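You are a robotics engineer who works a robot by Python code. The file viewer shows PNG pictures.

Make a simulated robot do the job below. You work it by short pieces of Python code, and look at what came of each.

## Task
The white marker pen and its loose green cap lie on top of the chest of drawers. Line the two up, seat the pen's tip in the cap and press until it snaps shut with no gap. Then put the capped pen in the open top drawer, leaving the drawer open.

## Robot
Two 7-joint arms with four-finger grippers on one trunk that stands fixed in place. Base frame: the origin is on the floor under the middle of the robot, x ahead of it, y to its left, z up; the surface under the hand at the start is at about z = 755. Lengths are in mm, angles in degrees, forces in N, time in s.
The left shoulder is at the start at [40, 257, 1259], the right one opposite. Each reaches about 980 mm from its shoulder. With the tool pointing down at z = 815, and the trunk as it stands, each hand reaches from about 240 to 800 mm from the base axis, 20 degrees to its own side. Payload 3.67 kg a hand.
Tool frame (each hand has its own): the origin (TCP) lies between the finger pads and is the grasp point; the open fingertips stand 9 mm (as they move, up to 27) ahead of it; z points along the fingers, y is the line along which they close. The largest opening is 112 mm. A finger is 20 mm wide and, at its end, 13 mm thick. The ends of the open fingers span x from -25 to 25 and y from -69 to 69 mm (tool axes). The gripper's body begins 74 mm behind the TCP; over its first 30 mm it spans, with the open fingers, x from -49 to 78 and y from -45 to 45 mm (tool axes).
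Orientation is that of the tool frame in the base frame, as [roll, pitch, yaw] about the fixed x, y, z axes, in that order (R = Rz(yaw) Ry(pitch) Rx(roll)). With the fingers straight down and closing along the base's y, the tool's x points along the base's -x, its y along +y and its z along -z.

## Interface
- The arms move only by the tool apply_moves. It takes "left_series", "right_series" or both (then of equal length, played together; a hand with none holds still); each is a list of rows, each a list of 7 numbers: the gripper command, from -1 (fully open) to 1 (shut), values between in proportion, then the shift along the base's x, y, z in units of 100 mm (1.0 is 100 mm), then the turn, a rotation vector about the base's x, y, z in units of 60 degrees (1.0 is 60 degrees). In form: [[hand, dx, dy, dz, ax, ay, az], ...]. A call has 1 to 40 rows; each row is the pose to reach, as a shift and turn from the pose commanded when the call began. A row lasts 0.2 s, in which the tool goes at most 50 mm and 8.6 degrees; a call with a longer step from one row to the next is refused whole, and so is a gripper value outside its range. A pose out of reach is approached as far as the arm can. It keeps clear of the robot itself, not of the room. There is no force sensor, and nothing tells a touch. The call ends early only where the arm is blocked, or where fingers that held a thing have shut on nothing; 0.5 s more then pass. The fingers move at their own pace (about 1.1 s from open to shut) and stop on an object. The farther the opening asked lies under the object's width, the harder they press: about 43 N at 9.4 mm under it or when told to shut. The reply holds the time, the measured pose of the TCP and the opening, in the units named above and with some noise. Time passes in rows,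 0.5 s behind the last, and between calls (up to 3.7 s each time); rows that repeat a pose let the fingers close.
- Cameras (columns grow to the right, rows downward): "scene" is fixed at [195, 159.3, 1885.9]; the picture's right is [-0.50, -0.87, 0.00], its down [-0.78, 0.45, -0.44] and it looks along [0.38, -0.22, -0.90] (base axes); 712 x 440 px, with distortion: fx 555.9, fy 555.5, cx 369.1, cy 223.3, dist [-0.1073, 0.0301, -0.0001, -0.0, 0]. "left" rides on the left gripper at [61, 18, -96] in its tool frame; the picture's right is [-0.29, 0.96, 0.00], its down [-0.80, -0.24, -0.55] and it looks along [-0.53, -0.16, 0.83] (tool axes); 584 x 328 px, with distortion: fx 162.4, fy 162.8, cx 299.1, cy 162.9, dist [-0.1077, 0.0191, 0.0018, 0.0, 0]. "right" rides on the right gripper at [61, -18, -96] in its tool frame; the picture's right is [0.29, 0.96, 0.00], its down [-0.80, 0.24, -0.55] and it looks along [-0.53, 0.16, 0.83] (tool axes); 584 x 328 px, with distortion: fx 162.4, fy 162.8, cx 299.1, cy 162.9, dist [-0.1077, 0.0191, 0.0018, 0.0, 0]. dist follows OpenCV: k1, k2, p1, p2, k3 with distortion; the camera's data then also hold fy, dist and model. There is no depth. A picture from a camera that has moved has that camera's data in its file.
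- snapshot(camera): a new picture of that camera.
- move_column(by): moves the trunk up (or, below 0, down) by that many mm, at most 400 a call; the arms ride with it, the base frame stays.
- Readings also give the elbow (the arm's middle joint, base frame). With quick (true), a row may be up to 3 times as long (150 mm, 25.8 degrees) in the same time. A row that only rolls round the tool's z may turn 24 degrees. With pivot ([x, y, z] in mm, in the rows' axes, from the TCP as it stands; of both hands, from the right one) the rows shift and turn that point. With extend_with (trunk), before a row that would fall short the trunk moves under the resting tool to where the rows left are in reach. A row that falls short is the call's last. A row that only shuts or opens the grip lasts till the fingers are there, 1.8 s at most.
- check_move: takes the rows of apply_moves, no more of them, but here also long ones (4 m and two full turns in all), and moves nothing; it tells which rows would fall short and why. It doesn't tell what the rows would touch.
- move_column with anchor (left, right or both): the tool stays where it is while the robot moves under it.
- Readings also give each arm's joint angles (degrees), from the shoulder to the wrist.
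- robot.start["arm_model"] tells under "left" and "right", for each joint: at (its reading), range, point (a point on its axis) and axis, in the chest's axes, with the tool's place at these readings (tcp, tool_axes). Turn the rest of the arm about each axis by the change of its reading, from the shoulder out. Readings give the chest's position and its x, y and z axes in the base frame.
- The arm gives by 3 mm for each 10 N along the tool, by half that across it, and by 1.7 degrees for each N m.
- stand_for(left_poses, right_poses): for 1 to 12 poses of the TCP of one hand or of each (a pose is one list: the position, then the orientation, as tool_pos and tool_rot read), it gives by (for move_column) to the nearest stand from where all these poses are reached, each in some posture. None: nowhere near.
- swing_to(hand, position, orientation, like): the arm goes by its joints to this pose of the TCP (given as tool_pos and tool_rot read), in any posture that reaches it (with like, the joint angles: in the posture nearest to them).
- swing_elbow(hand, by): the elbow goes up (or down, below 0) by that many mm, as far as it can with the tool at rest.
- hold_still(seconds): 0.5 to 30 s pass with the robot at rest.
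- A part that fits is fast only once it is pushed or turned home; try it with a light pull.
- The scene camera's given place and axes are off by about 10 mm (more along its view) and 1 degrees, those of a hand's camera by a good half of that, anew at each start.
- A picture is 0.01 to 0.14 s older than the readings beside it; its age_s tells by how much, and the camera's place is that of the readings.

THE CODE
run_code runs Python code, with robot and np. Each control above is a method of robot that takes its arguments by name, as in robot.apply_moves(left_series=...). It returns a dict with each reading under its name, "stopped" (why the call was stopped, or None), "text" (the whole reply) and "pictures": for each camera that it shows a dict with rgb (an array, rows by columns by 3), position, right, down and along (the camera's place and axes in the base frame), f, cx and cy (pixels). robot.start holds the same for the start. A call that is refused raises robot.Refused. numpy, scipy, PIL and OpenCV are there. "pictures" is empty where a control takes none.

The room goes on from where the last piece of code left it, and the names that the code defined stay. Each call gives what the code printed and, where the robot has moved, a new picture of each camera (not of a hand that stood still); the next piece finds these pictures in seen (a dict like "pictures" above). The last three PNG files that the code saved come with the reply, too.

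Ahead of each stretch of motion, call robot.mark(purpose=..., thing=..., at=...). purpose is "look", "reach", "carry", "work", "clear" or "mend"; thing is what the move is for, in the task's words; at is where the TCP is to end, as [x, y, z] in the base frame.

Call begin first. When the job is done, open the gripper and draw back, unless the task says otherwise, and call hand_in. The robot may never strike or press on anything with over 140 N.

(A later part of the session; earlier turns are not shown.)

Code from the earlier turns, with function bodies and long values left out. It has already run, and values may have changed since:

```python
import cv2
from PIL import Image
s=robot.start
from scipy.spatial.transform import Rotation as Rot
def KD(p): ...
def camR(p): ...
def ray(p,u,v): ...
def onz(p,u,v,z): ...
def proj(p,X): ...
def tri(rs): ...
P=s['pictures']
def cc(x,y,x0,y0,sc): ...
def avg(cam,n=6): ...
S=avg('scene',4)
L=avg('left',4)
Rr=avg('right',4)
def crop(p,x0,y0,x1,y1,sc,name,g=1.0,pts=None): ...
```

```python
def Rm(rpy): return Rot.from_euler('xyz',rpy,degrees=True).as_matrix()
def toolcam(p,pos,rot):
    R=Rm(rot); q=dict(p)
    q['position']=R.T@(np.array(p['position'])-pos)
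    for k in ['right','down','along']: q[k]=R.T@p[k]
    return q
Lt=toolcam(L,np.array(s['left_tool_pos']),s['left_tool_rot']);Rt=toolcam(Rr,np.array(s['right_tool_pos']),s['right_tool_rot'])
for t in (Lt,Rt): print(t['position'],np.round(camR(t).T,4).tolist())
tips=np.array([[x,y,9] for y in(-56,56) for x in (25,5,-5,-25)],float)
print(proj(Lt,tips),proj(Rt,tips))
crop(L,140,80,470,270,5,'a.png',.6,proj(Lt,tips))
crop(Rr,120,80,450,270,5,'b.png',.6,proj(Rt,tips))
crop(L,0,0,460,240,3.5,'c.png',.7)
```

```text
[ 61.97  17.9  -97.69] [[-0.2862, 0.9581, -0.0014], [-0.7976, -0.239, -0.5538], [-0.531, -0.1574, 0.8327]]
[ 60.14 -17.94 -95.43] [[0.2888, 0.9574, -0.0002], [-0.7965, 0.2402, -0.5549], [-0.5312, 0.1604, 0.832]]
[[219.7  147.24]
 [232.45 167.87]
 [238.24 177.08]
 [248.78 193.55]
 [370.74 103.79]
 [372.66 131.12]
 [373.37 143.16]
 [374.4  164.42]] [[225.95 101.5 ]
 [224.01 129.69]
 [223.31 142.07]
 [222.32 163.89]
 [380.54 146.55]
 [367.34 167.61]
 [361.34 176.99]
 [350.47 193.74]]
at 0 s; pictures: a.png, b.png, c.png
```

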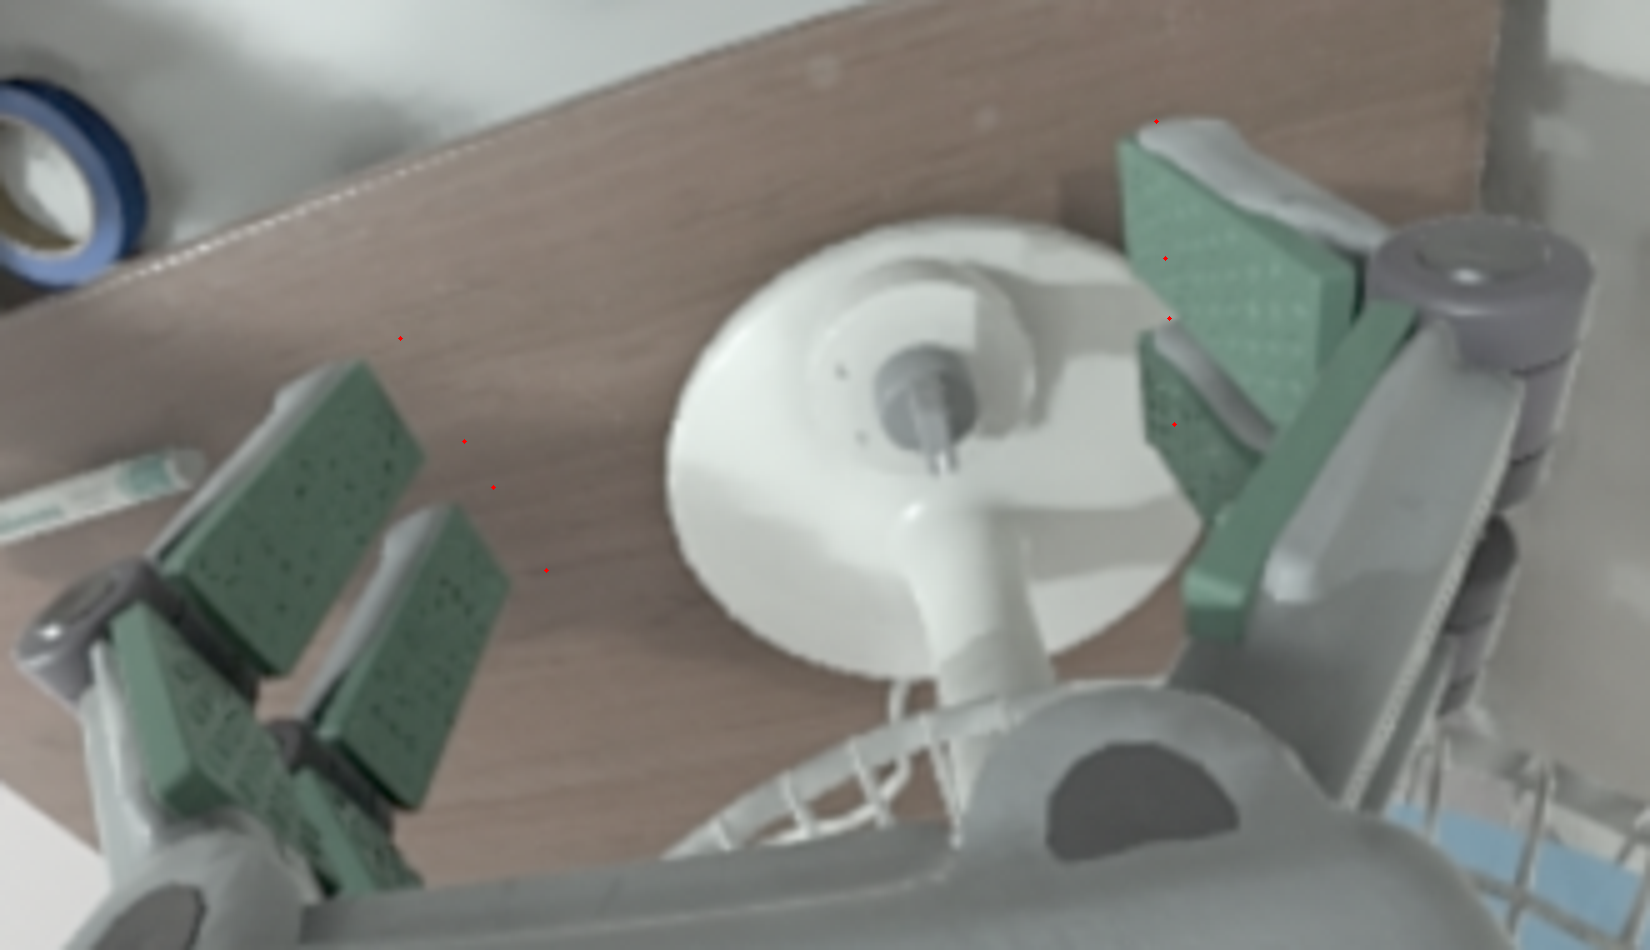

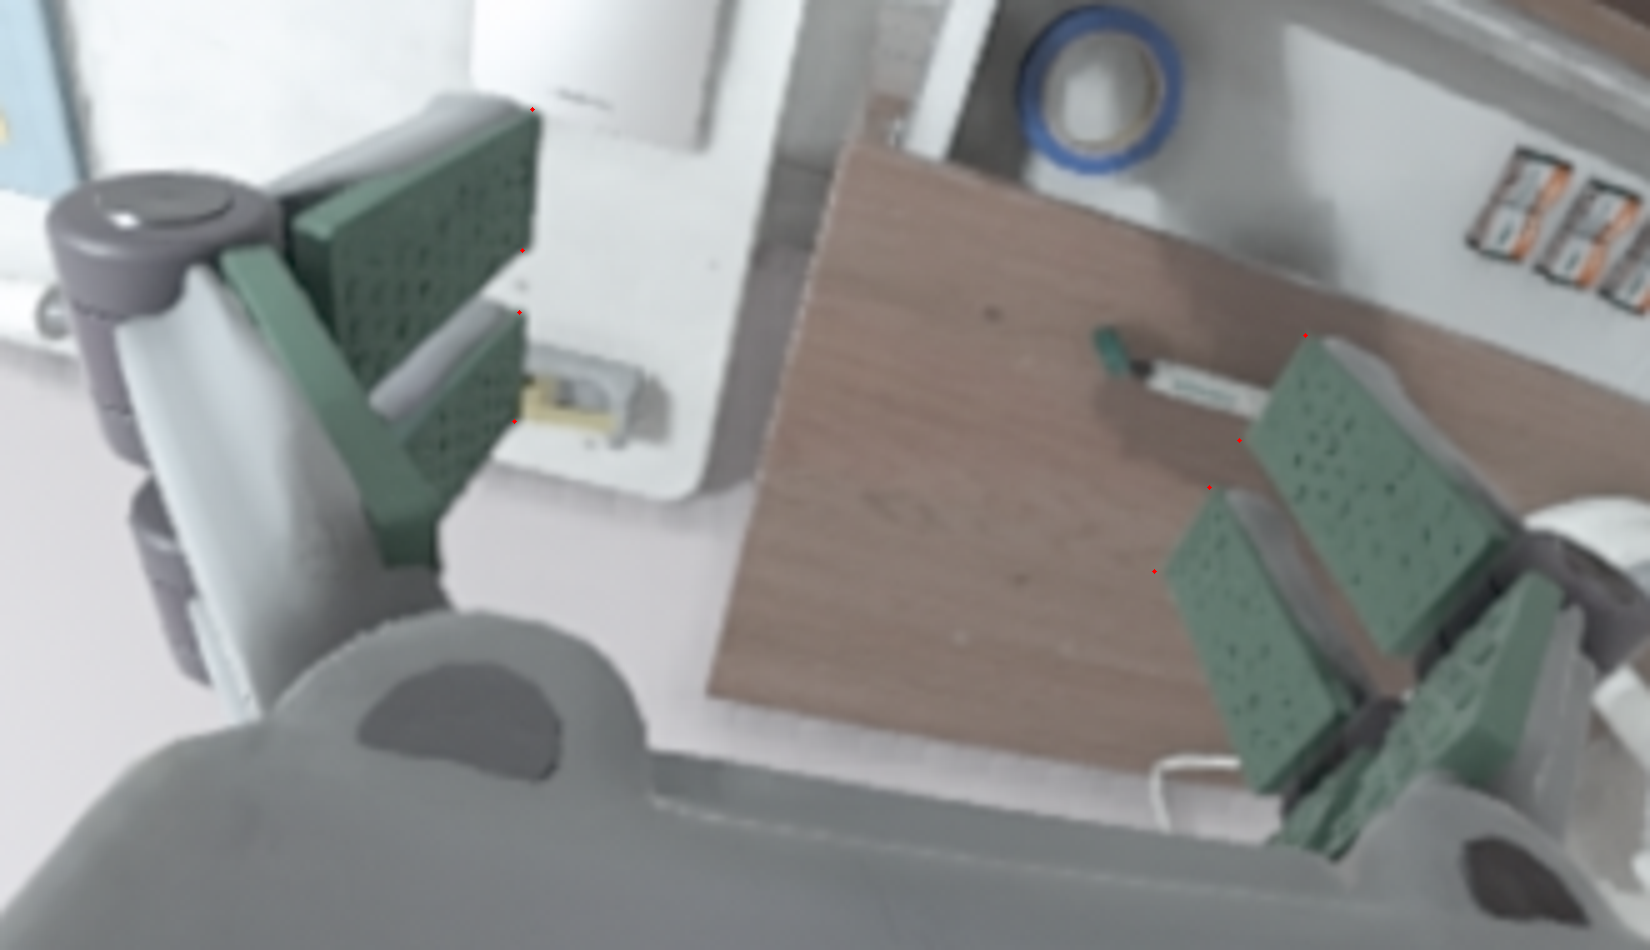

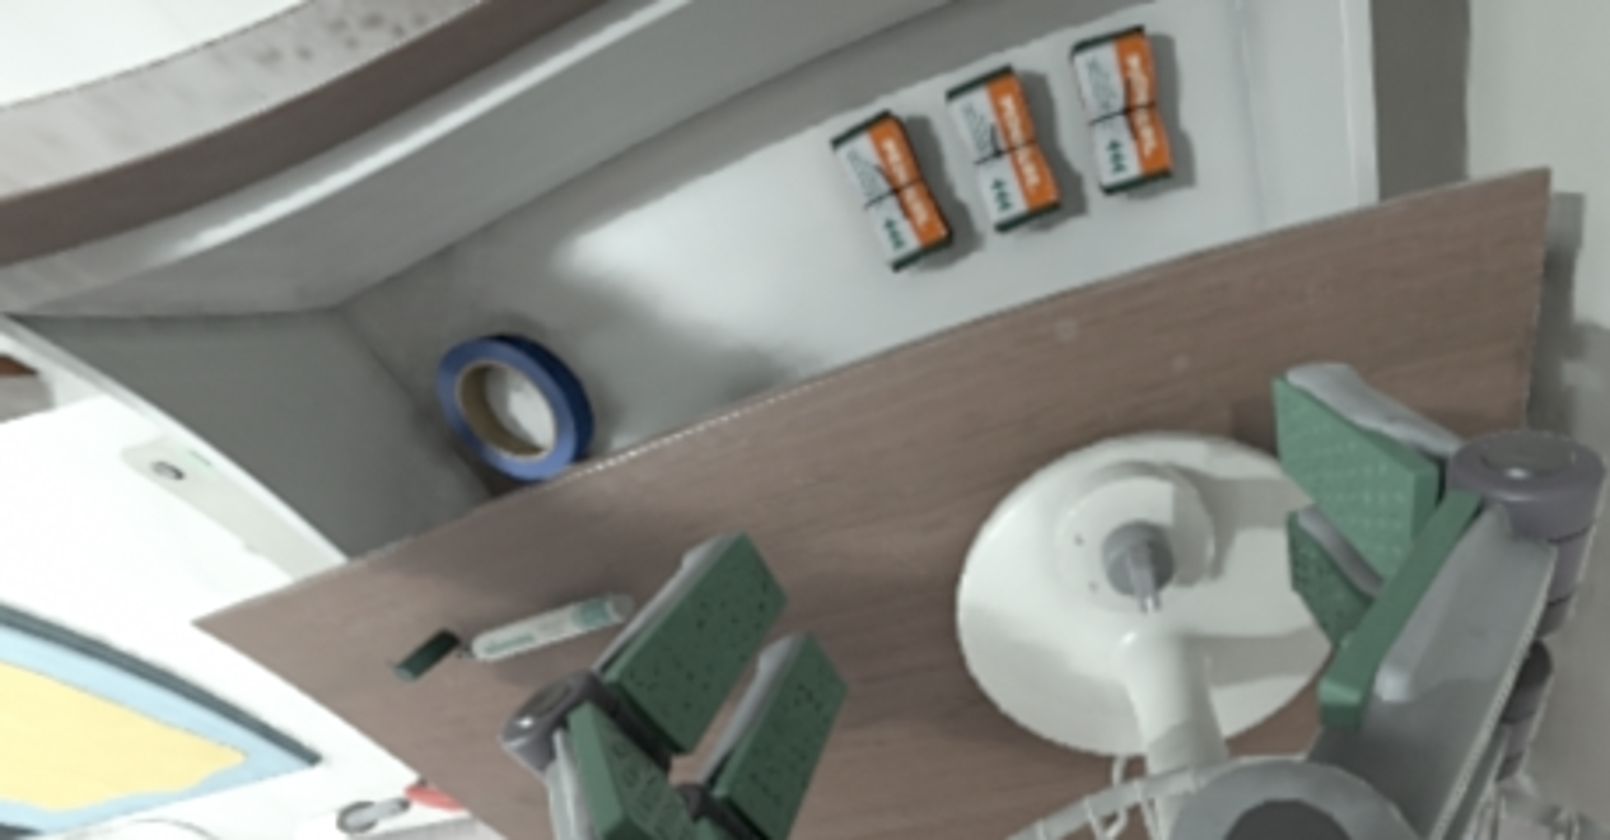

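```python
from scipy.optimize import least_squares
def orth(M):
    u,_,vt=np.linalg.svd(M);return u@vt
NOM={'left':(np.array([61,18,-96.]),orth(np.array([[-0.2875,0.9578,0],[-0.797,-0.2395,-0.5543],[-0.531,-0.159,0.8323]]).T)),
     'right':(np.array([61,-18,-96.]),orth(np.array([[0.2875,0.9578,0],[-0.797,0.2395,-0.5543],[-0.531,0.159,0.8323]]).T)),
     'scene':(np.array(S['position']),orth(camR(S)))}
INT={'scene':KD(S),'left':KD(L),'right':KD(Rr)}
ST={}   # state name -> hand poses
def addstate(n,r): ST[n]={h:(np.array(r[h+'_tool_pos'],float),Rm(r[h+'_tool_rot'])) for h in('left','right')}
addstate(0,s)
OBS=[] # (state,cam,name,uv,sig)
def ob(st,cam,fr,d,sig=0.7):
    for n,xy in d.items(): OBS.append((st,cam,n,np.array(cc(*xy,*fr)),sig))
ob(0,'left',(140,80,5),{('left',25,-56,9):(363,362),('left',5,-56,9):(425,460),('left',-5,-56,9):(458,506),('left',-25,-56,9):(511,583),
  ('left',25,56,9):(1117,141),('left',5,56,9):(1129,268),('left',-5,56,9):(1139,338),('left',-25,56,9):(1146,440)})
ob(0,'right',(120,80,5),{('right',25,-56,9):(541,114),('right',5,-56,9):(532,247),('right',-5,-56,9):(527,314),('right',-25,-56,9):(521,418),
  ('right',25,56,9):(1308,338),('right',5,56,9):(1246,438),('right',-5,56,9):(1216,490),('right',-25,56,9):(1165,571)})
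ob(0,'scene',(300,0,3.5),dict(cFR=(688,622),cBR=(290,111),spot=(473,607),spot2=(174,437),captop=(381,636),tape=(466,912),btn=(1019,724),ts1=(1008,603),ts2=(992,831),dFR=(858,915),knobR=(575,1166),butt=(135,765),sh=(321,672)))
ob(0,'scene',(0,80,3.5),dict(w1=(764,829),w2=(667,826),b1=(1026,963),b2=(912,1026),b3=(792,1090)))
ob(0,'left',(0,0,3.5),dict(cFR=(192,624),cFL=(1551,168),w1=(1067,329),w2=(1180,362),b1=(888,194),b2=(1001,152),b3=(1121,113),captop=(404,673),tape=(506,409),butt=(621,607),sh=(481,648)))
ob(0,'right',(200,10,4),dict(cFR=(359,391),cBR=(246,835),cFL=(1181,674),spot=(474,530),spot2=(495,743),captop=(564,550),tape=(561,352),btn=(106,125),ts1=(28,214),ts2=(188,80),dFR=(474,70),knobR=(711,149),b1=(897,444),b2=(951,467),b3=(1004,490),sh=(603,580)))
def campose(st,cam,e):
    p0,R0=NOM[cam]; p=p0+e[:3]; R=R0@Rot.from_rotvec(np.radians(e[3:])).as_matrix()
    if cam!='scene':
        t,T=ST[st][cam]; p=t+T@p; R=T@R
    return p,R
def pj(cam,p,R,X):
    K,D=INT[cam]; c=(np.atleast_2d(X)-p)@R; x=c[:,0]/c[:,2];y=c[:,1]/c[:,2];r=x*x+y*y
    k=1+D[0]*r+D[1]*r*r
    return np.stack([K[0,0]*(x*k+2*D[2]*x*y+D[3]*(r+2*x*x))+K[0,2],K[1,1]*(y*k+D[2]*(r+2*y*y)+2*D[3]*x*y)+K[1,2]],1)
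CAMS=['scene','left','right']
TOP=['cFR','cBR','cFL','spot','spot2','w1','w2']
def getpic(st,cam,pic=None):
    p,R=campose(st,cam,E[cam]); K,D=INT[cam]
    return dict(position=p,right=R[:,0],down=R[:,1],along=R[:,2],f=K[0,0],fy=K[1,1],cx=K[0,2],cy=K[1,2],dist=D,rgb=None if pic is None else pic['rgb'])
E={c:np.zeros(6) for c in CAMS}
def BA(verbose=True):
    global E,PT,ZT
    names=sorted({o[2] for o in OBS if isinstance(o[2],str)})
    X0=[]
    for n in names:
        rs=[ray(getpic(o[0],o[1]),*o[3]) for o in OBS if o[2]==n]
        X0.append(tri(rs)[0])
    x0=np.concatenate([E[c] for c in CAMS]+[[948]]+X0)
    def f(x):
        e={c:x[6*i:6*i+6] for i,c in enumerate(CAMS)}; zt=x[18]; pt=dict(zip(names,x[19:].reshape(-1,3)))
        r=[];cp={}
        for st,cam,n,uv,sig in OBS:
            if (st,cam) not in cp: cp[st,cam]=campose(st,cam,e[cam])
            X=pt[n] if isinstance(n,str) else ST[st][n[0]][0]+ST[st][n[0]][1]@np.array(n[1:],float)
            r+=list((pj(cam,*cp[st,cam],X)[0]-uv)/sig)
        r+=list(e['scene']/[7,7,10,.7,.7,.7])+list(e['left']/[4,4,4,.45,.45,.45])+list(e['right']/[4,4,4,.45,.45,.45])
        r+=[(pt[n][2]-zt)/.5 for n in TOP if n in pt]+[(pt[n][2]-755)/6 for n in('ts1','ts2')]
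        return np.array(r)
    o=least_squares(f,x0,loss='soft_l1',f_scale=1.5)
    x=o.x;E={c:x[6*i:6*i+6] for i,c in enumerate(CAMS)};ZT=x[18];PT=dict(zip(names,x[19:].reshape(-1,3)))
    sd=np.sqrt(np.diag(np.linalg.inv(o.jac.T@o.jac)))
    if verbose:
        print(E,'ZT',ZT,sd[18]); 
        for i,n in enumerate(names): print(n,PT[n],sd[19+3*i:22+3*i])
        r=f(x)
        for i,ob_ in enumerate(OBS):
            if np.linalg.norm(r[2*i:2*i+2])>1.5: print('res',ob_[:3],r[2*i:2*i+2]*ob_[4])
BA()
S0=getpic(0,'scene',S)
w=[ST[0][h][0]+ST[0][h][1]@np.array([x,y,9]) for h in('left','right') for x in(25,5,-5,-25) for y in(56,-56)]
crop(S,480,40,640,150,8,'a.png',.7,proj(S0,w));crop(S,150,210,270,320,8,'b.png',.7,proj(S0,w))
```

```text
{'scene': array([-4.04,  9.86, 13.1 , -0.47, -0.29,  0.01]), 'left': array([ 1.26,  5.78,  1.14, -0.1 ,  0.15,  0.06]), 'right': array([-1.4 , -0.6 , -0.05,  0.27, -0.09, -0.07])} ZT 947.689224604889 2.6266632932043597
b1 [475.82 188.86 784.21] [1.94 1.52 4.01]
b2 [475.69 263.04 781.72] [1.93 1.52 4.23]
b3 [476.06 338.45 782.63] [1.97 1.81 4.54]
btn [ 443.27 -559.87  767.55] [ 2.98  5.83 10.53]
butt [621.33  -3.17 955.58] [1.72 2.12 2.68]
cBR [ 995.95 -318.49  947.7 ] [4.02 2.45 2.67]
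cFL [548.43 476.51 947.72] [1.44 3.42 2.68]
cFR [ 548.16 -318.59  947.63] [1.88 1.72 2.62]
captop [ 610.79 -155.22  978.31] [1.69 2.09 2.29]
dFR [ 361.55 -305.23  925.23] [1.87 1.61 4.11]
knobR [ 336.16 -123.16  824.99] [2.1  1.76 4.08]
sh [ 619.2  -117.72  959.17] [1.6  1.59 2.19]
spot [ 616.99 -217.38  947.73] [2.08 1.63 2.66]
spot2 [ 804.26 -127.1   947.7 ] [2.66 1.78 2.66]
tape [ 505.27 -161.03  792.29] [2.15 1.82 3.58]
ts1 [ 524.06 -623.77  753.74] [3.25 4.14 5.73]
ts2 [ 395.59 -506.12  748.94] [2.84 3.49 6.17]
w1 [560.02 274.43 947.66] [1.35 1.25 2.67]
w2 [586.32 317.51 947.68] [1.5  1.48 2.68]
res (0, 'left', ('left', 5, 56, 9)) [0.42 1.45]
res (0, 'scene', 'captop') [2.01 0.18]
res (0, 'right', 'captop') [0.53 4.14]
at 0 s; pictures: a.png, b.png
```

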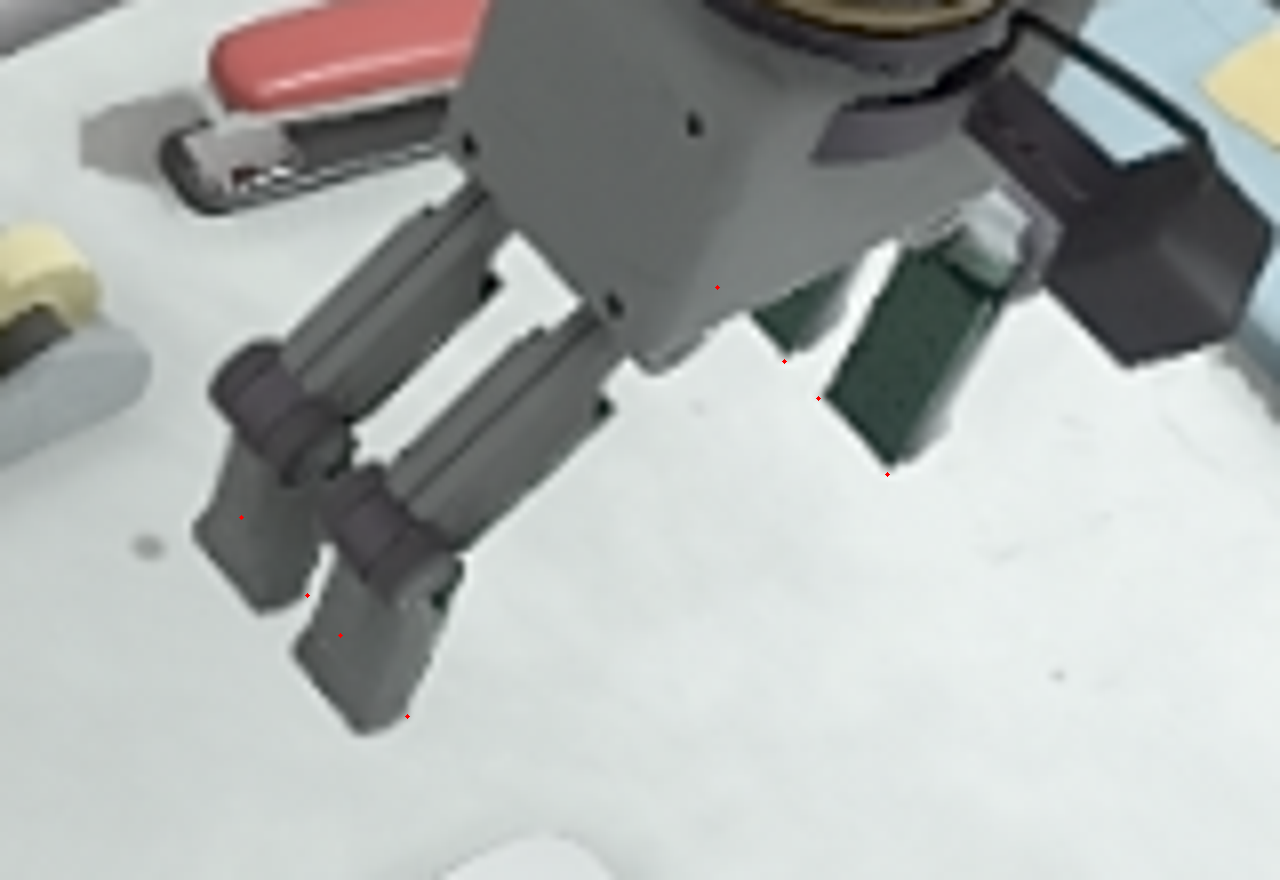

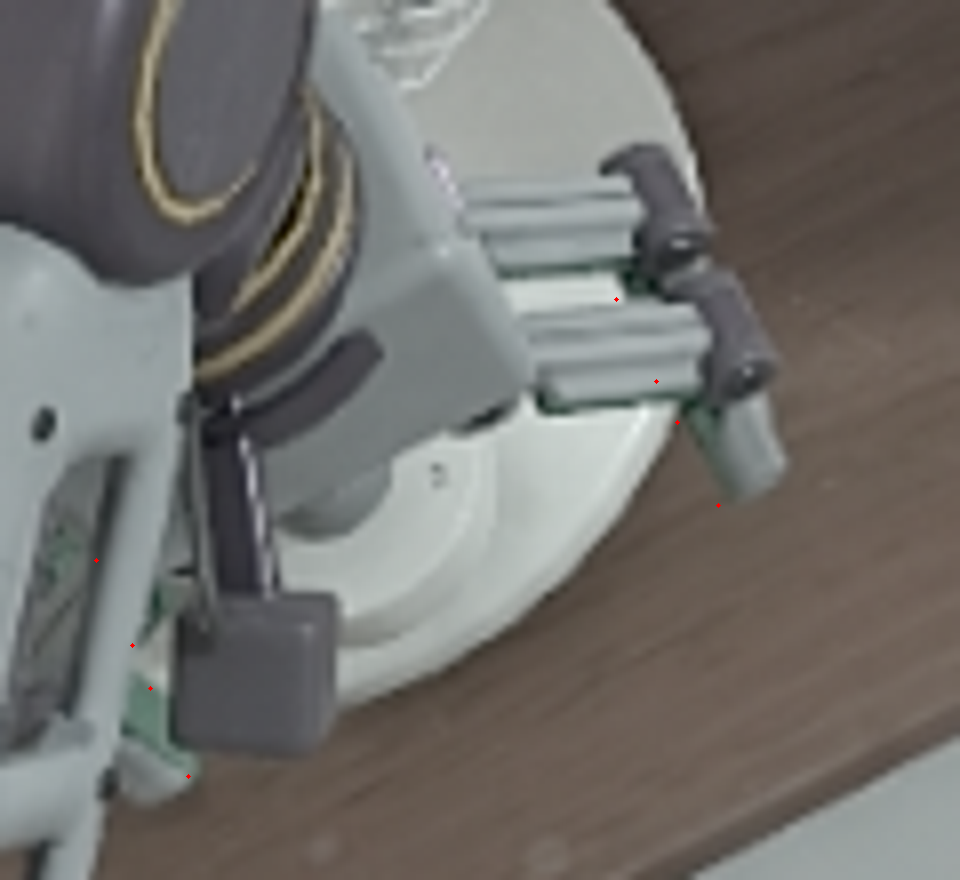

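```python
OBS=[o for o in OBS if not(o[1]=='right' and o[2]=='captop')]
ob(0,'right',(200,10,4),dict(captop=(575,573)))
ob(0,'scene',(480,40,8),{('right',25,-56,9):(892,468),('right',5,-56,9):(825,397),('right',-5,-56,9):(789,357)})
BA()
S0=getpic(0,'scene',S);R0=getpic(0,'right',Rr);L0=getpic(0,'left',L)
print('capbase',onz(S0,*cc(882,303,320,160,10),ZT),'tip',onz(S0,*cc(830,265,320,160,10),ZT+9))
rs=[ray(S0,*cc(x,y,0,80,3.5)) for x,y in[(130,470),(160,390),(230,305),(330,240),(450,197),(580,182),(700,208),(770,280),(782,340),(760,420),(160,560)]]+[ray(R0,*cc(x,y,200,10,4)) for x,y in[(1005,880),(1030,950),(1090,1035),(1200,1140),(1340,1260)]]+[ray(L0,*cc(x,y,140,80,5)) for x,y in[(700,840),(850,755),(1000,712)]]
def f(x):
    c=x[:3];n=np.array([np.cos(x[3])*np.cos(x[4]),np.sin(x[3])*np.cos(x[4]),np.sin(x[4])])
    return [np.linalg.norm(o+d*((c-o)@n)/(d@n)-c)-x[5] for o,d in rs]
o=least_squares(f,[720,260,1250,0,0,150]);print('fan',o.x,np.abs(o.fun).max())
RD=Rm([180,0,180])
def rz(a):return Rot.from_euler('z',a,degrees=True).as_matrix()
def rx(a):return Rot.from_euler('x',a,degrees=True).as_matrix()
def ry(a):return Rot.from_euler('y',a,degrees=True).as_matrix()
CMD={h:[np.array(s[h+'_tool_pos'],float),RD.copy(),-1.] for h in('left','right')}
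def row(h,p,R,g):
    return [float(g)]+list((np.array(p)-CMD[h][0])/100)+list(np.degrees(Rot.from_matrix(R@CMD[h][1].T).as_rotvec())/60)
RL=rz(90)@RD
for roll in (0,25,45,60):
    Rg=rz(-60)@RD; Ri=ry(roll)@rx(90)@RD
    r=robot.check_move(right_series=[row('right',[611,-160,1060],Rg,0),row('right',[611,-160,990],Rg,0),row('right',[611,-170,1050],Rg,0),row('right',[611,-220,1050],Ri,0),row('right',[611,-160,1050],Ri,0)])
    print(roll,Ri[:,0],r['text'])
r=robot.check_move(left_series=[row('left',[570,80,1080],rz(60)@RD,0),row('left',[620,-70,1030],RL,0),row('left',[620,-70,978],RL,0),row('left',[610,-70,1075],RL,0),row('left',[470,30,1040],RL,0),row('left',[470,30,795],RL,0)])
print(r)
```

```text
{'scene': array([-3.68, 13.46, 11.41, -0.37, -0.14,  0.02]), 'left': array([ 1.36,  5.87,  1.18, -0.16,  0.13,  0.03]), 'right': array([-1.44, -0.57, -0.04,  0.3 , -0.1 , -0.07])} ZT 947.8916983286895 2.5294497194146017
b1 [476.07 188.73 784.34] [1.94 1.49 3.96]
b2 [475.96 262.82 781.93] [1.92 1.5  4.13]
b3 [476.34 338.1  782.92] [1.96 1.79 4.36]
btn [ 443.04 -559.6   768.51] [ 2.86  5.76 10.27]
butt [621.12  -2.51 956.42] [1.66 1.87 2.64]
cBR [ 995.8  -318.57  947.9 ] [3.93 2.25 2.57]
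cFL [548.44 476.08 947.92] [1.42 3.26 2.58]
cFR [ 548.16 -318.42  947.87] [1.62 1.59 2.52]
captop [ 610.52 -149.76  982.79] [1.39 1.31 2.04]
dFR [ 361.53 -305.05  924.55] [1.66 1.51 3.67]
knobR [ 336.36 -122.83  824.6 ] [2.04 1.55 4.05]
sh [ 619.21 -117.43  959.47] [1.47 1.37 2.14]
spot [ 616.93 -217.06  947.92] [1.87 1.42 2.56]
spot2 [ 804.09 -126.91  947.88] [2.57 1.59 2.56]
tape [ 505.36 -160.97  792.54] [2.05 1.74 3.53]
ts1 [ 523.88 -623.98  754.11] [3.08 4.07 5.68]
ts2 [ 395.47 -506.15  749.2 ] [2.69 3.41 6.03]
w1 [560.08 274.43 947.87] [1.34 1.19 2.57]
w2 [586.33 317.44 947.88] [1.49 1.43 2.58]
res (0, 'left', ('left', 5, 56, 9)) [0.41 1.5 ]
capbase [ 611.47 -150.98  947.89] tip [ 619.67 -143.54  956.89]
fan [ 673.54  279.17 1213.54    0.03   -0.01  131.56] 8.805991365304806
0 [-1.  0.  0.] every row is in reach
25 [-0.91  0.    0.42] every row is in reach
45 [-0.71  0.    0.71] every row is in reach
60 [-0.5   0.    0.87] every row is in reach
{'stopped': None, 'text': 'every row is in reach', 'every row is in reach': '', 'pictures': {}}
at 0 s; pictures: scene
```

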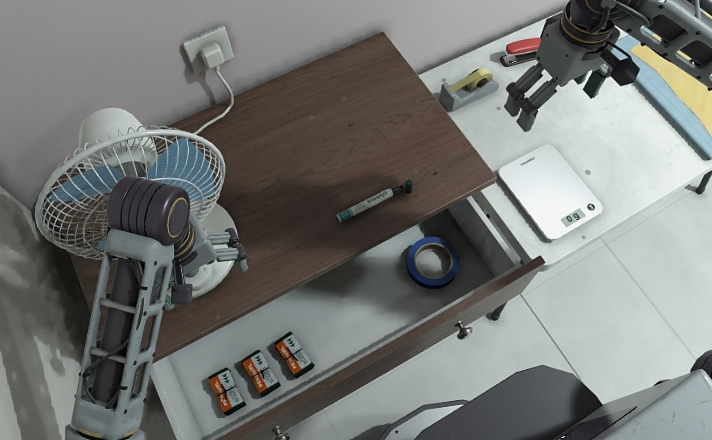

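```python
from scipy.spatial.transform import Slerp
from scipy.special import comb
def G(mm): return 1-2*mm/112
def bez(pts,t):
    n=len(pts)-1; return sum(comb(n,i)*t**i*(1-t)**(n-i)*np.array(p,float) for i,p in enumerate(pts))
def ss(t,a=0,b=1):
    t=np.clip((t-a)/(b-a),0,1); return t*t*(3-2*t)
def path(h,pts,R=None,g=None,n=10,rw=(0,1),gw=(0,1),pw=(0,1)):
    p0,R0_,g0=CMD[h]; R=R0_ if R is None else R; g=g0 if g is None else g
    sl=Slerp([0,1],Rot.from_matrix([R0_,R]))
    return [(bez([p0]+list(pts),ss(t,*pw)),sl(ss(t,*rw)).as_matrix(),g0+(g-g0)*ss(t,*gw)) for t in np.arange(1,n+1)/n]
LAST=None
def go(check=False,**kw):
    global LAST
    a={h+'_series':[row(h,*q) for q in ps] for h,ps in kw.items()}
    if check:
        for k,v in a.items():
            d=np.diff(np.vstack([np.zeros(7),v]),axis=0);print(k,'max step',np.linalg.norm(d[:,1:4],axis=1).max()*100,np.linalg.norm(d[:,4:],axis=1).max()*60)
        t=robot.check_move(**a)['text'];print(t);return t=='every row is in reach'
    r=robot.apply_moves(**a);LAST=r
    if r['stopped'] is None:
        for h,ps in kw.items(): CMD[h]=[np.array(ps[-1][0]),ps[-1][1],ps[-1][2]]
    print(r['stopped']);print(r['text'])
    for h in kw: print(h,'cmd',CMD[h][0],'err',np.array(r[h+'_tool_pos'])-CMD[h][0],np.degrees(Rot.from_matrix(Rm(r[h+'_tool_rot'])@CMD[h][1].T).as_rotvec()))
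    return r
RG=rz(-90)@RD
pr=path('right',[[595,-185,1130],[611,-165.5,1035]],RG,G(40),n=17,gw=(.1,.8))
if go(True,right=pr):
    robot.mark(purpose='reach',thing='green cap',at=[611,-165.5,991])
    r1=go(right=pr)
```

```text
right_series max step 27.477205525909188 7.932017097496424
every row is in reach
None
clock: 4.5
left_tool_pos: [575.4, 255.5, 1101.5]
left_tool_rot: [179.9, -0.2, -180.0]
left_finger_gap: 111.7
left_joint angles: [64.2, 45.1, -47.3, 99.7, 74.6, -115.5, 44.3]
left_elbow: [286.0, 487.3, 1161.1]
right_tool_pos: [611.3, -163.2, 1037.1]
right_tool_rot: [-179.7, 0.0, 90.2]
right_finger_gap: 40.2
right_joint angles: [93.7, 39.3, -94.3, 90.9, -87.2, 88.2, -38.7]
right_elbow: [332.2, -454.4, 1276.1]
right joints allow a turn about the tool's z of: [210.0, -130.0]
trunk travel left (down, up): [-380.0, 134.0]
chest position: [5.4, -0.8, 1257.0]
chest axes: [[1.0, 0.0, -0.0045], [0.0, 1.0, 0.001], [0.0045, -0.001, 1.0]]
right cmd [ 611.  -165.5 1035. ] err [0.3 2.3 2.1] [-0.   0.3  0.2]
at 4 s; pictures: scene, right
```

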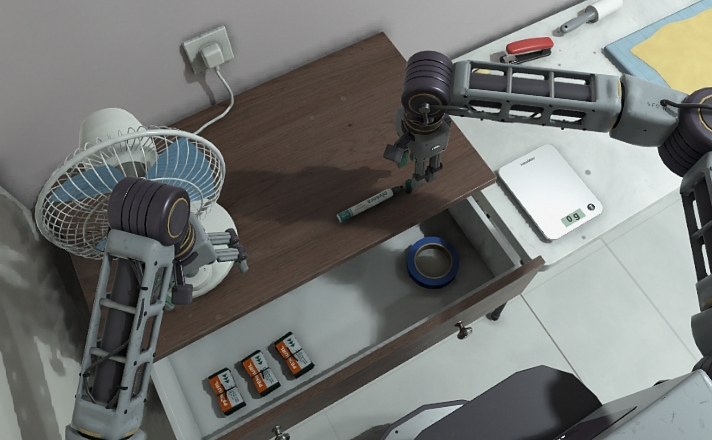

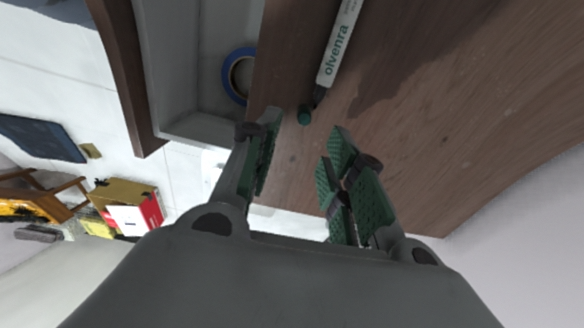

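```python
addstate(1,r1)
S1=avg('scene',3);R1=avg('right',4);L1=avg('left',3)
def pose_from_cam(p,h):
    T=orth(camR(p))@NOM[h][1].T; return np.array(p['position'])-T@NOM[h][0],T
for p,h in((R1,'right'),(r1['pictures']['right'],'right'),(L1,'left'),(Rr,'right'),(L,'left')):
    t,T=pose_from_cam(p,h);print(h,t,Rot.from_matrix(T).as_euler('xyz',degrees=True))
def W(st,h,v): return ST[st][h][0]+np.array(v,float)@ST[st][h][1].T
def Tl(st,h,X): return (np.array(X,float)-ST[st][h][0])@ST[st][h][1]
w=[W(1,'right',[x,y,25]) for x in(25,5,-5,-25) for y in(20,-20)]+[PT[k] for k in('captop','spot','spot2','cBR','sh','dFR')]
crop(R1,240,40,400,200,8,'a.png',.6,proj(getpic(1,'right'),w))
crop(S1,325,130,455,230,10,'b.png',.6,proj(getpic(1,'scene'),w))
crop(L1,80,150,200,260,10,'c.png',.6,proj(getpic(1,'left'),w))
```

```text
Traceback (most recent call last):
  File "code8", line 6, in <module>
    for p,h in((R1,'right'),(r1['pictures']['right'],'right'),(L1,'left'),(Rr,'right'),(L,'left')):
                             ~~~~~~~~~~~~~~^^^^^^^^^
KeyError: 'right'
at 4 s; pictures: none, as the robot has not moved
```

```python
for p,h in((R1,'right'),(L1,'left'),(Rr,'right'),(L,'left')):
    t,T=pose_from_cam(p,h);print(h,t,Rot.from_matrix(T).as_euler('xyz',degrees=True))
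def W(st,h,v): return ST[st][h][0]+np.array(v,float)@ST[st][h][1].T
def Tl(st,h,X): return (np.array(X,float)-ST[st][h][0])@ST[st][h][1]
w=[W(1,'right',[x,y,25]) for x in(25,5,-5,-25) for y in(20,-20)]+[PT[k] for k in('captop','spot','spot2','cBR','sh','dFR')]
crop(R1,240,40,400,200,8,'a.png',.6,proj(getpic(1,'right'),w))
crop(S1,325,130,455,230,10,'b.png',.6,proj(getpic(1,'scene'),w))
crop(L1,80,150,200,260,10,'c.png',.6,proj(getpic(1,'left'),w))
```

```text
right [ 609.72 -163.17 1036.95] [-179.59    0.07   90.19]
left [ 574.86  255.5  1102.75] [179.87  -0.2  179.97]
right [ 499.59 -306.2  1262.77] [179.87  -0.07 179.98]
left [ 576.13  256.21 1102.85] [ 179.93   -0.12 -179.92]
at 4 s; pictures: a.png, b.png, c.png
```

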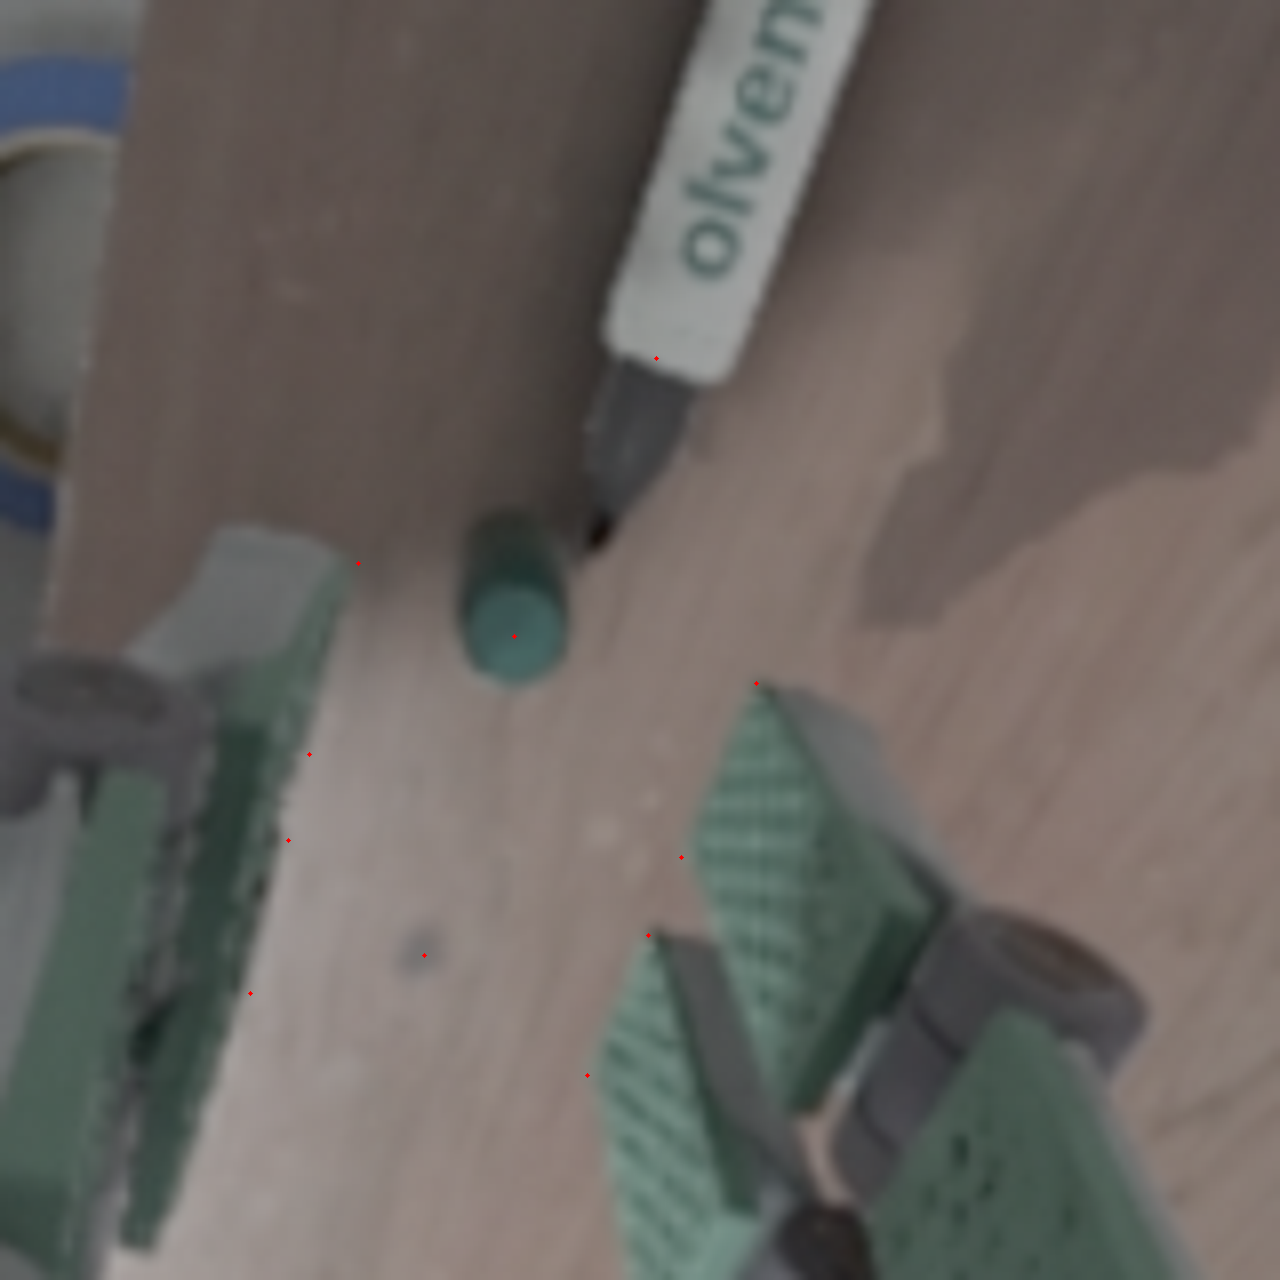

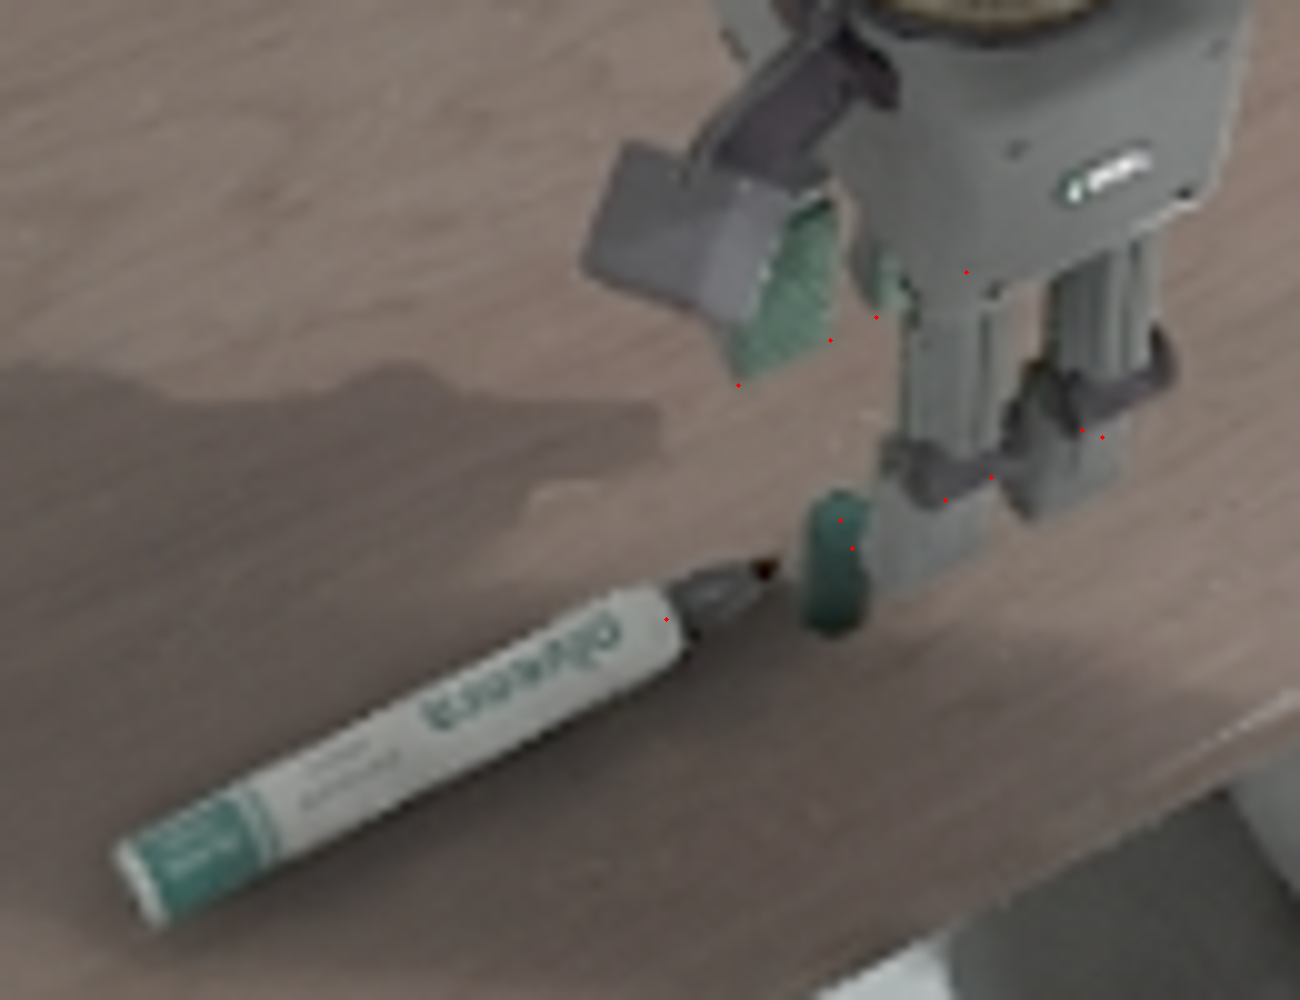

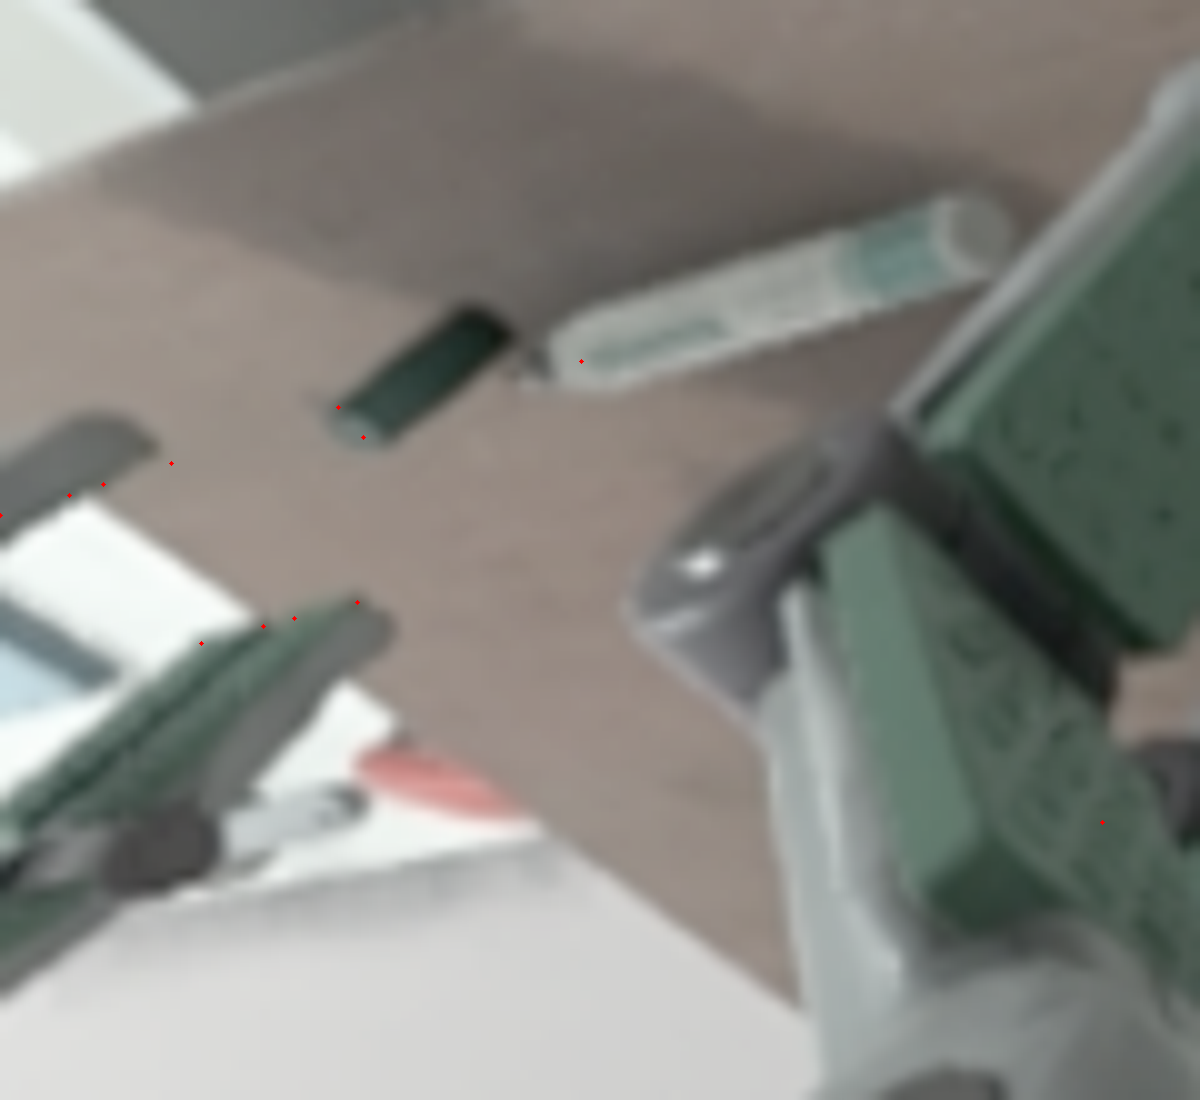

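```python
def fuse(st,r,pics):
    addstate(st,r)
    for h,p in pics.items():
        t,T=pose_from_cam(p,h); ST[st][h]=((ST[st][h][0]+t)/2,orth(ST[st][h][1]+T))
fuse(0,s,dict(left=L,right=Rr));fuse(1,r1,dict(left=L1,right=R1))
OBS=[o for o in OBS if o[2]!='sh']
ob(1,'right',(240,40,8),dict(captop=(515,632),spot=(421,951),tip=(593,551),sh=(668,360)),.5)
ob(1,'scene',(325,130,10),dict(captop=(840,520),tip=(780,563),sh=(663,622),butt=(138,885)),.5)
ob(1,'left',(80,150,10),dict(captop=(357,426),butt=(975,235)),.6)
BA()
R1c=getpic(1,'right');
def wid(p,fr,a,b,X):
    o,d1=ray(p,*cc(*a,*fr));_,d2=ray(p,*cc(*b,*fr));return np.linalg.norm(X-o)*np.arccos(d1@d2)
fr=(240,40,8)
print('cap',wid(R1c,fr,(462,622),(569,626),PT['captop']),'pen',wid(R1c,fr,(606,315),(741,358),PT['sh']),'neck',wid(R1c,fr,(612,372),(694,398),PT['sh']))
print('capbase',onz(R1c,*cc(506,553,*fr),ZT),onz(getpic(1,'scene'),*cc(833,604,325,130,10),ZT))
print(ST[1]['right'][0],Tl(1,'right',PT['captop']))
```

```text
{'scene': array([-2.43, 11.91, 11.92, -0.51, -0.18, -0.04]), 'left': array([ 1.22,  5.66,  1.  , -0.04,  0.2 , -0.02]), 'right': array([-1.68, -0.73, -0.13,  0.38,  0.  , -0.05])} ZT 947.8636055593848 2.0659831670958297
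b1 [474.97 189.06 785.03] [1.6  1.38 3.87]
b2 [474.72 263.14 782.67] [1.6  1.36 4.02]
b3 [474.98 338.42 783.78] [1.67 1.63 4.25]
btn [ 442.98 -559.22  767.44] [ 2.45  5.75 10.27]
butt [619.9   -2.22 956.93] [1.09 1.18 1.92]
cBR [ 994.28 -317.    947.87] [2.82 2.14 2.12]
cFL [547.34 477.36 947.9 ] [1.36 2.71 2.14]
cFR [ 548.15 -317.8   947.82] [1.16 1.51 2.07]
captop [ 609.66 -149.11  982.95] [0.5  0.64 1.72]
dFR [ 361.38 -304.75  924.5 ] [1.36 1.49 3.61]
knobR [ 335.75 -122.51  824.99] [1.67 1.51 3.95]
sh [ 620.66 -117.54  954.37] [0.93 0.64 3.88]
spot [ 615.64 -216.26  947.91] [0.69 1.13 2.07]
spot2 [ 803.14 -126.08  947.85] [1.95 1.51 2.11]
tape [ 504.77 -160.39  792.78] [1.52 1.68 3.27]
tip [ 619.22 -143.    957.35] [1.06 1.17 4.63]
ts1 [ 523.66 -622.87  753.83] [2.61 4.06 5.7 ]
ts2 [ 395.24 -505.53  748.87] [2.21 3.43 6.13]
w1 [559.35 274.65 947.84] [1.21 1.1  2.12]
w2 [585.6  317.82 947.85] [1.37 1.28 2.13]
res (0, 'left', ('left', 25, -56, 9)) [-0.46 -0.98]
res (0, 'left', ('left', 5, 56, 9)) [0.41 1.55]
cap 12.637853029159837 pen 17.98858024817298 neck 11.070874148800266
capbase [ 609.02 -149.03  947.86] [ 610.57 -150.47  947.86]
[ 610.51 -163.18 1037.03] [14.11 -0.47 54.07]
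at 4 s; pictures: none, as the robot has not moved
```

```python
robot.mark(purpose='reach',thing='green cap',at=[610,-164,990])
pr=path('right',[[610.1,-166.4,988]],None,G(28),n=6)
pr+= [pr[-1],(pr[-1][0],pr[-1][1],1.0)]
r2=go(right=pr)
R2=avg('right',4);L2=avg('left',3);S2=avg('scene',3);fuse(2,r2,dict(left=L2,right=R2))
print(ST[2]['right'][0])
w=[W(2,'right',[x,y,26]) for x in(25,5,-5,-25) for y in(6,-6)]+[PT[k] for k in('captop','tip')]+[[609.7,-149.2,ZT]]
crop(R2,240,40,400,200,8,'a.png',.6,proj(getpic(2,'right'),w))
crop(L2,70,150,170,230,12,'c.png',.6,proj(getpic(2,'left'),w))
```

```text
None
clock: 6.6
left_tool_pos: [575.4, 255.5, 1101.5]
left_tool_rot: [179.9, -0.2, -180.0]
left_finger_gap: 111.7
left_joint angles: [64.2, 45.1, -47.3, 99.7, 74.6, -115.5, 44.3]
left_elbow: [286.0, 487.3, 1161.1]
right_tool_pos: [609.5, -167.1, 989.5]
right_tool_rot: [-179.8, -0.4, 90.2]
right_finger_gap: 16.2
right_joint angles: [90.0, 39.8, -95.8, 91.3, -90.1, 83.9, -38.8]
right_elbow: [330.4, -457.0, 1254.6]
right joints allow a turn about the tool's z of: [210.0, -130.0]
trunk travel left (down, up): [-380.0, 134.0]
chest position: [5.4, -0.8, 1257.0]
chest axes: [[1.0, 0.0, -0.0045], [0.0, 1.0, 0.001], [0.0045, -0.001, 1.0]]
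right cmd [ 610.1 -166.4  988. ] err [-0.6 -0.7  1.5] [0.4 0.2 0.2]
[ 609.4  -166.08  989.01]
at 7 s; pictures: scene, right, a.png, c.png
```

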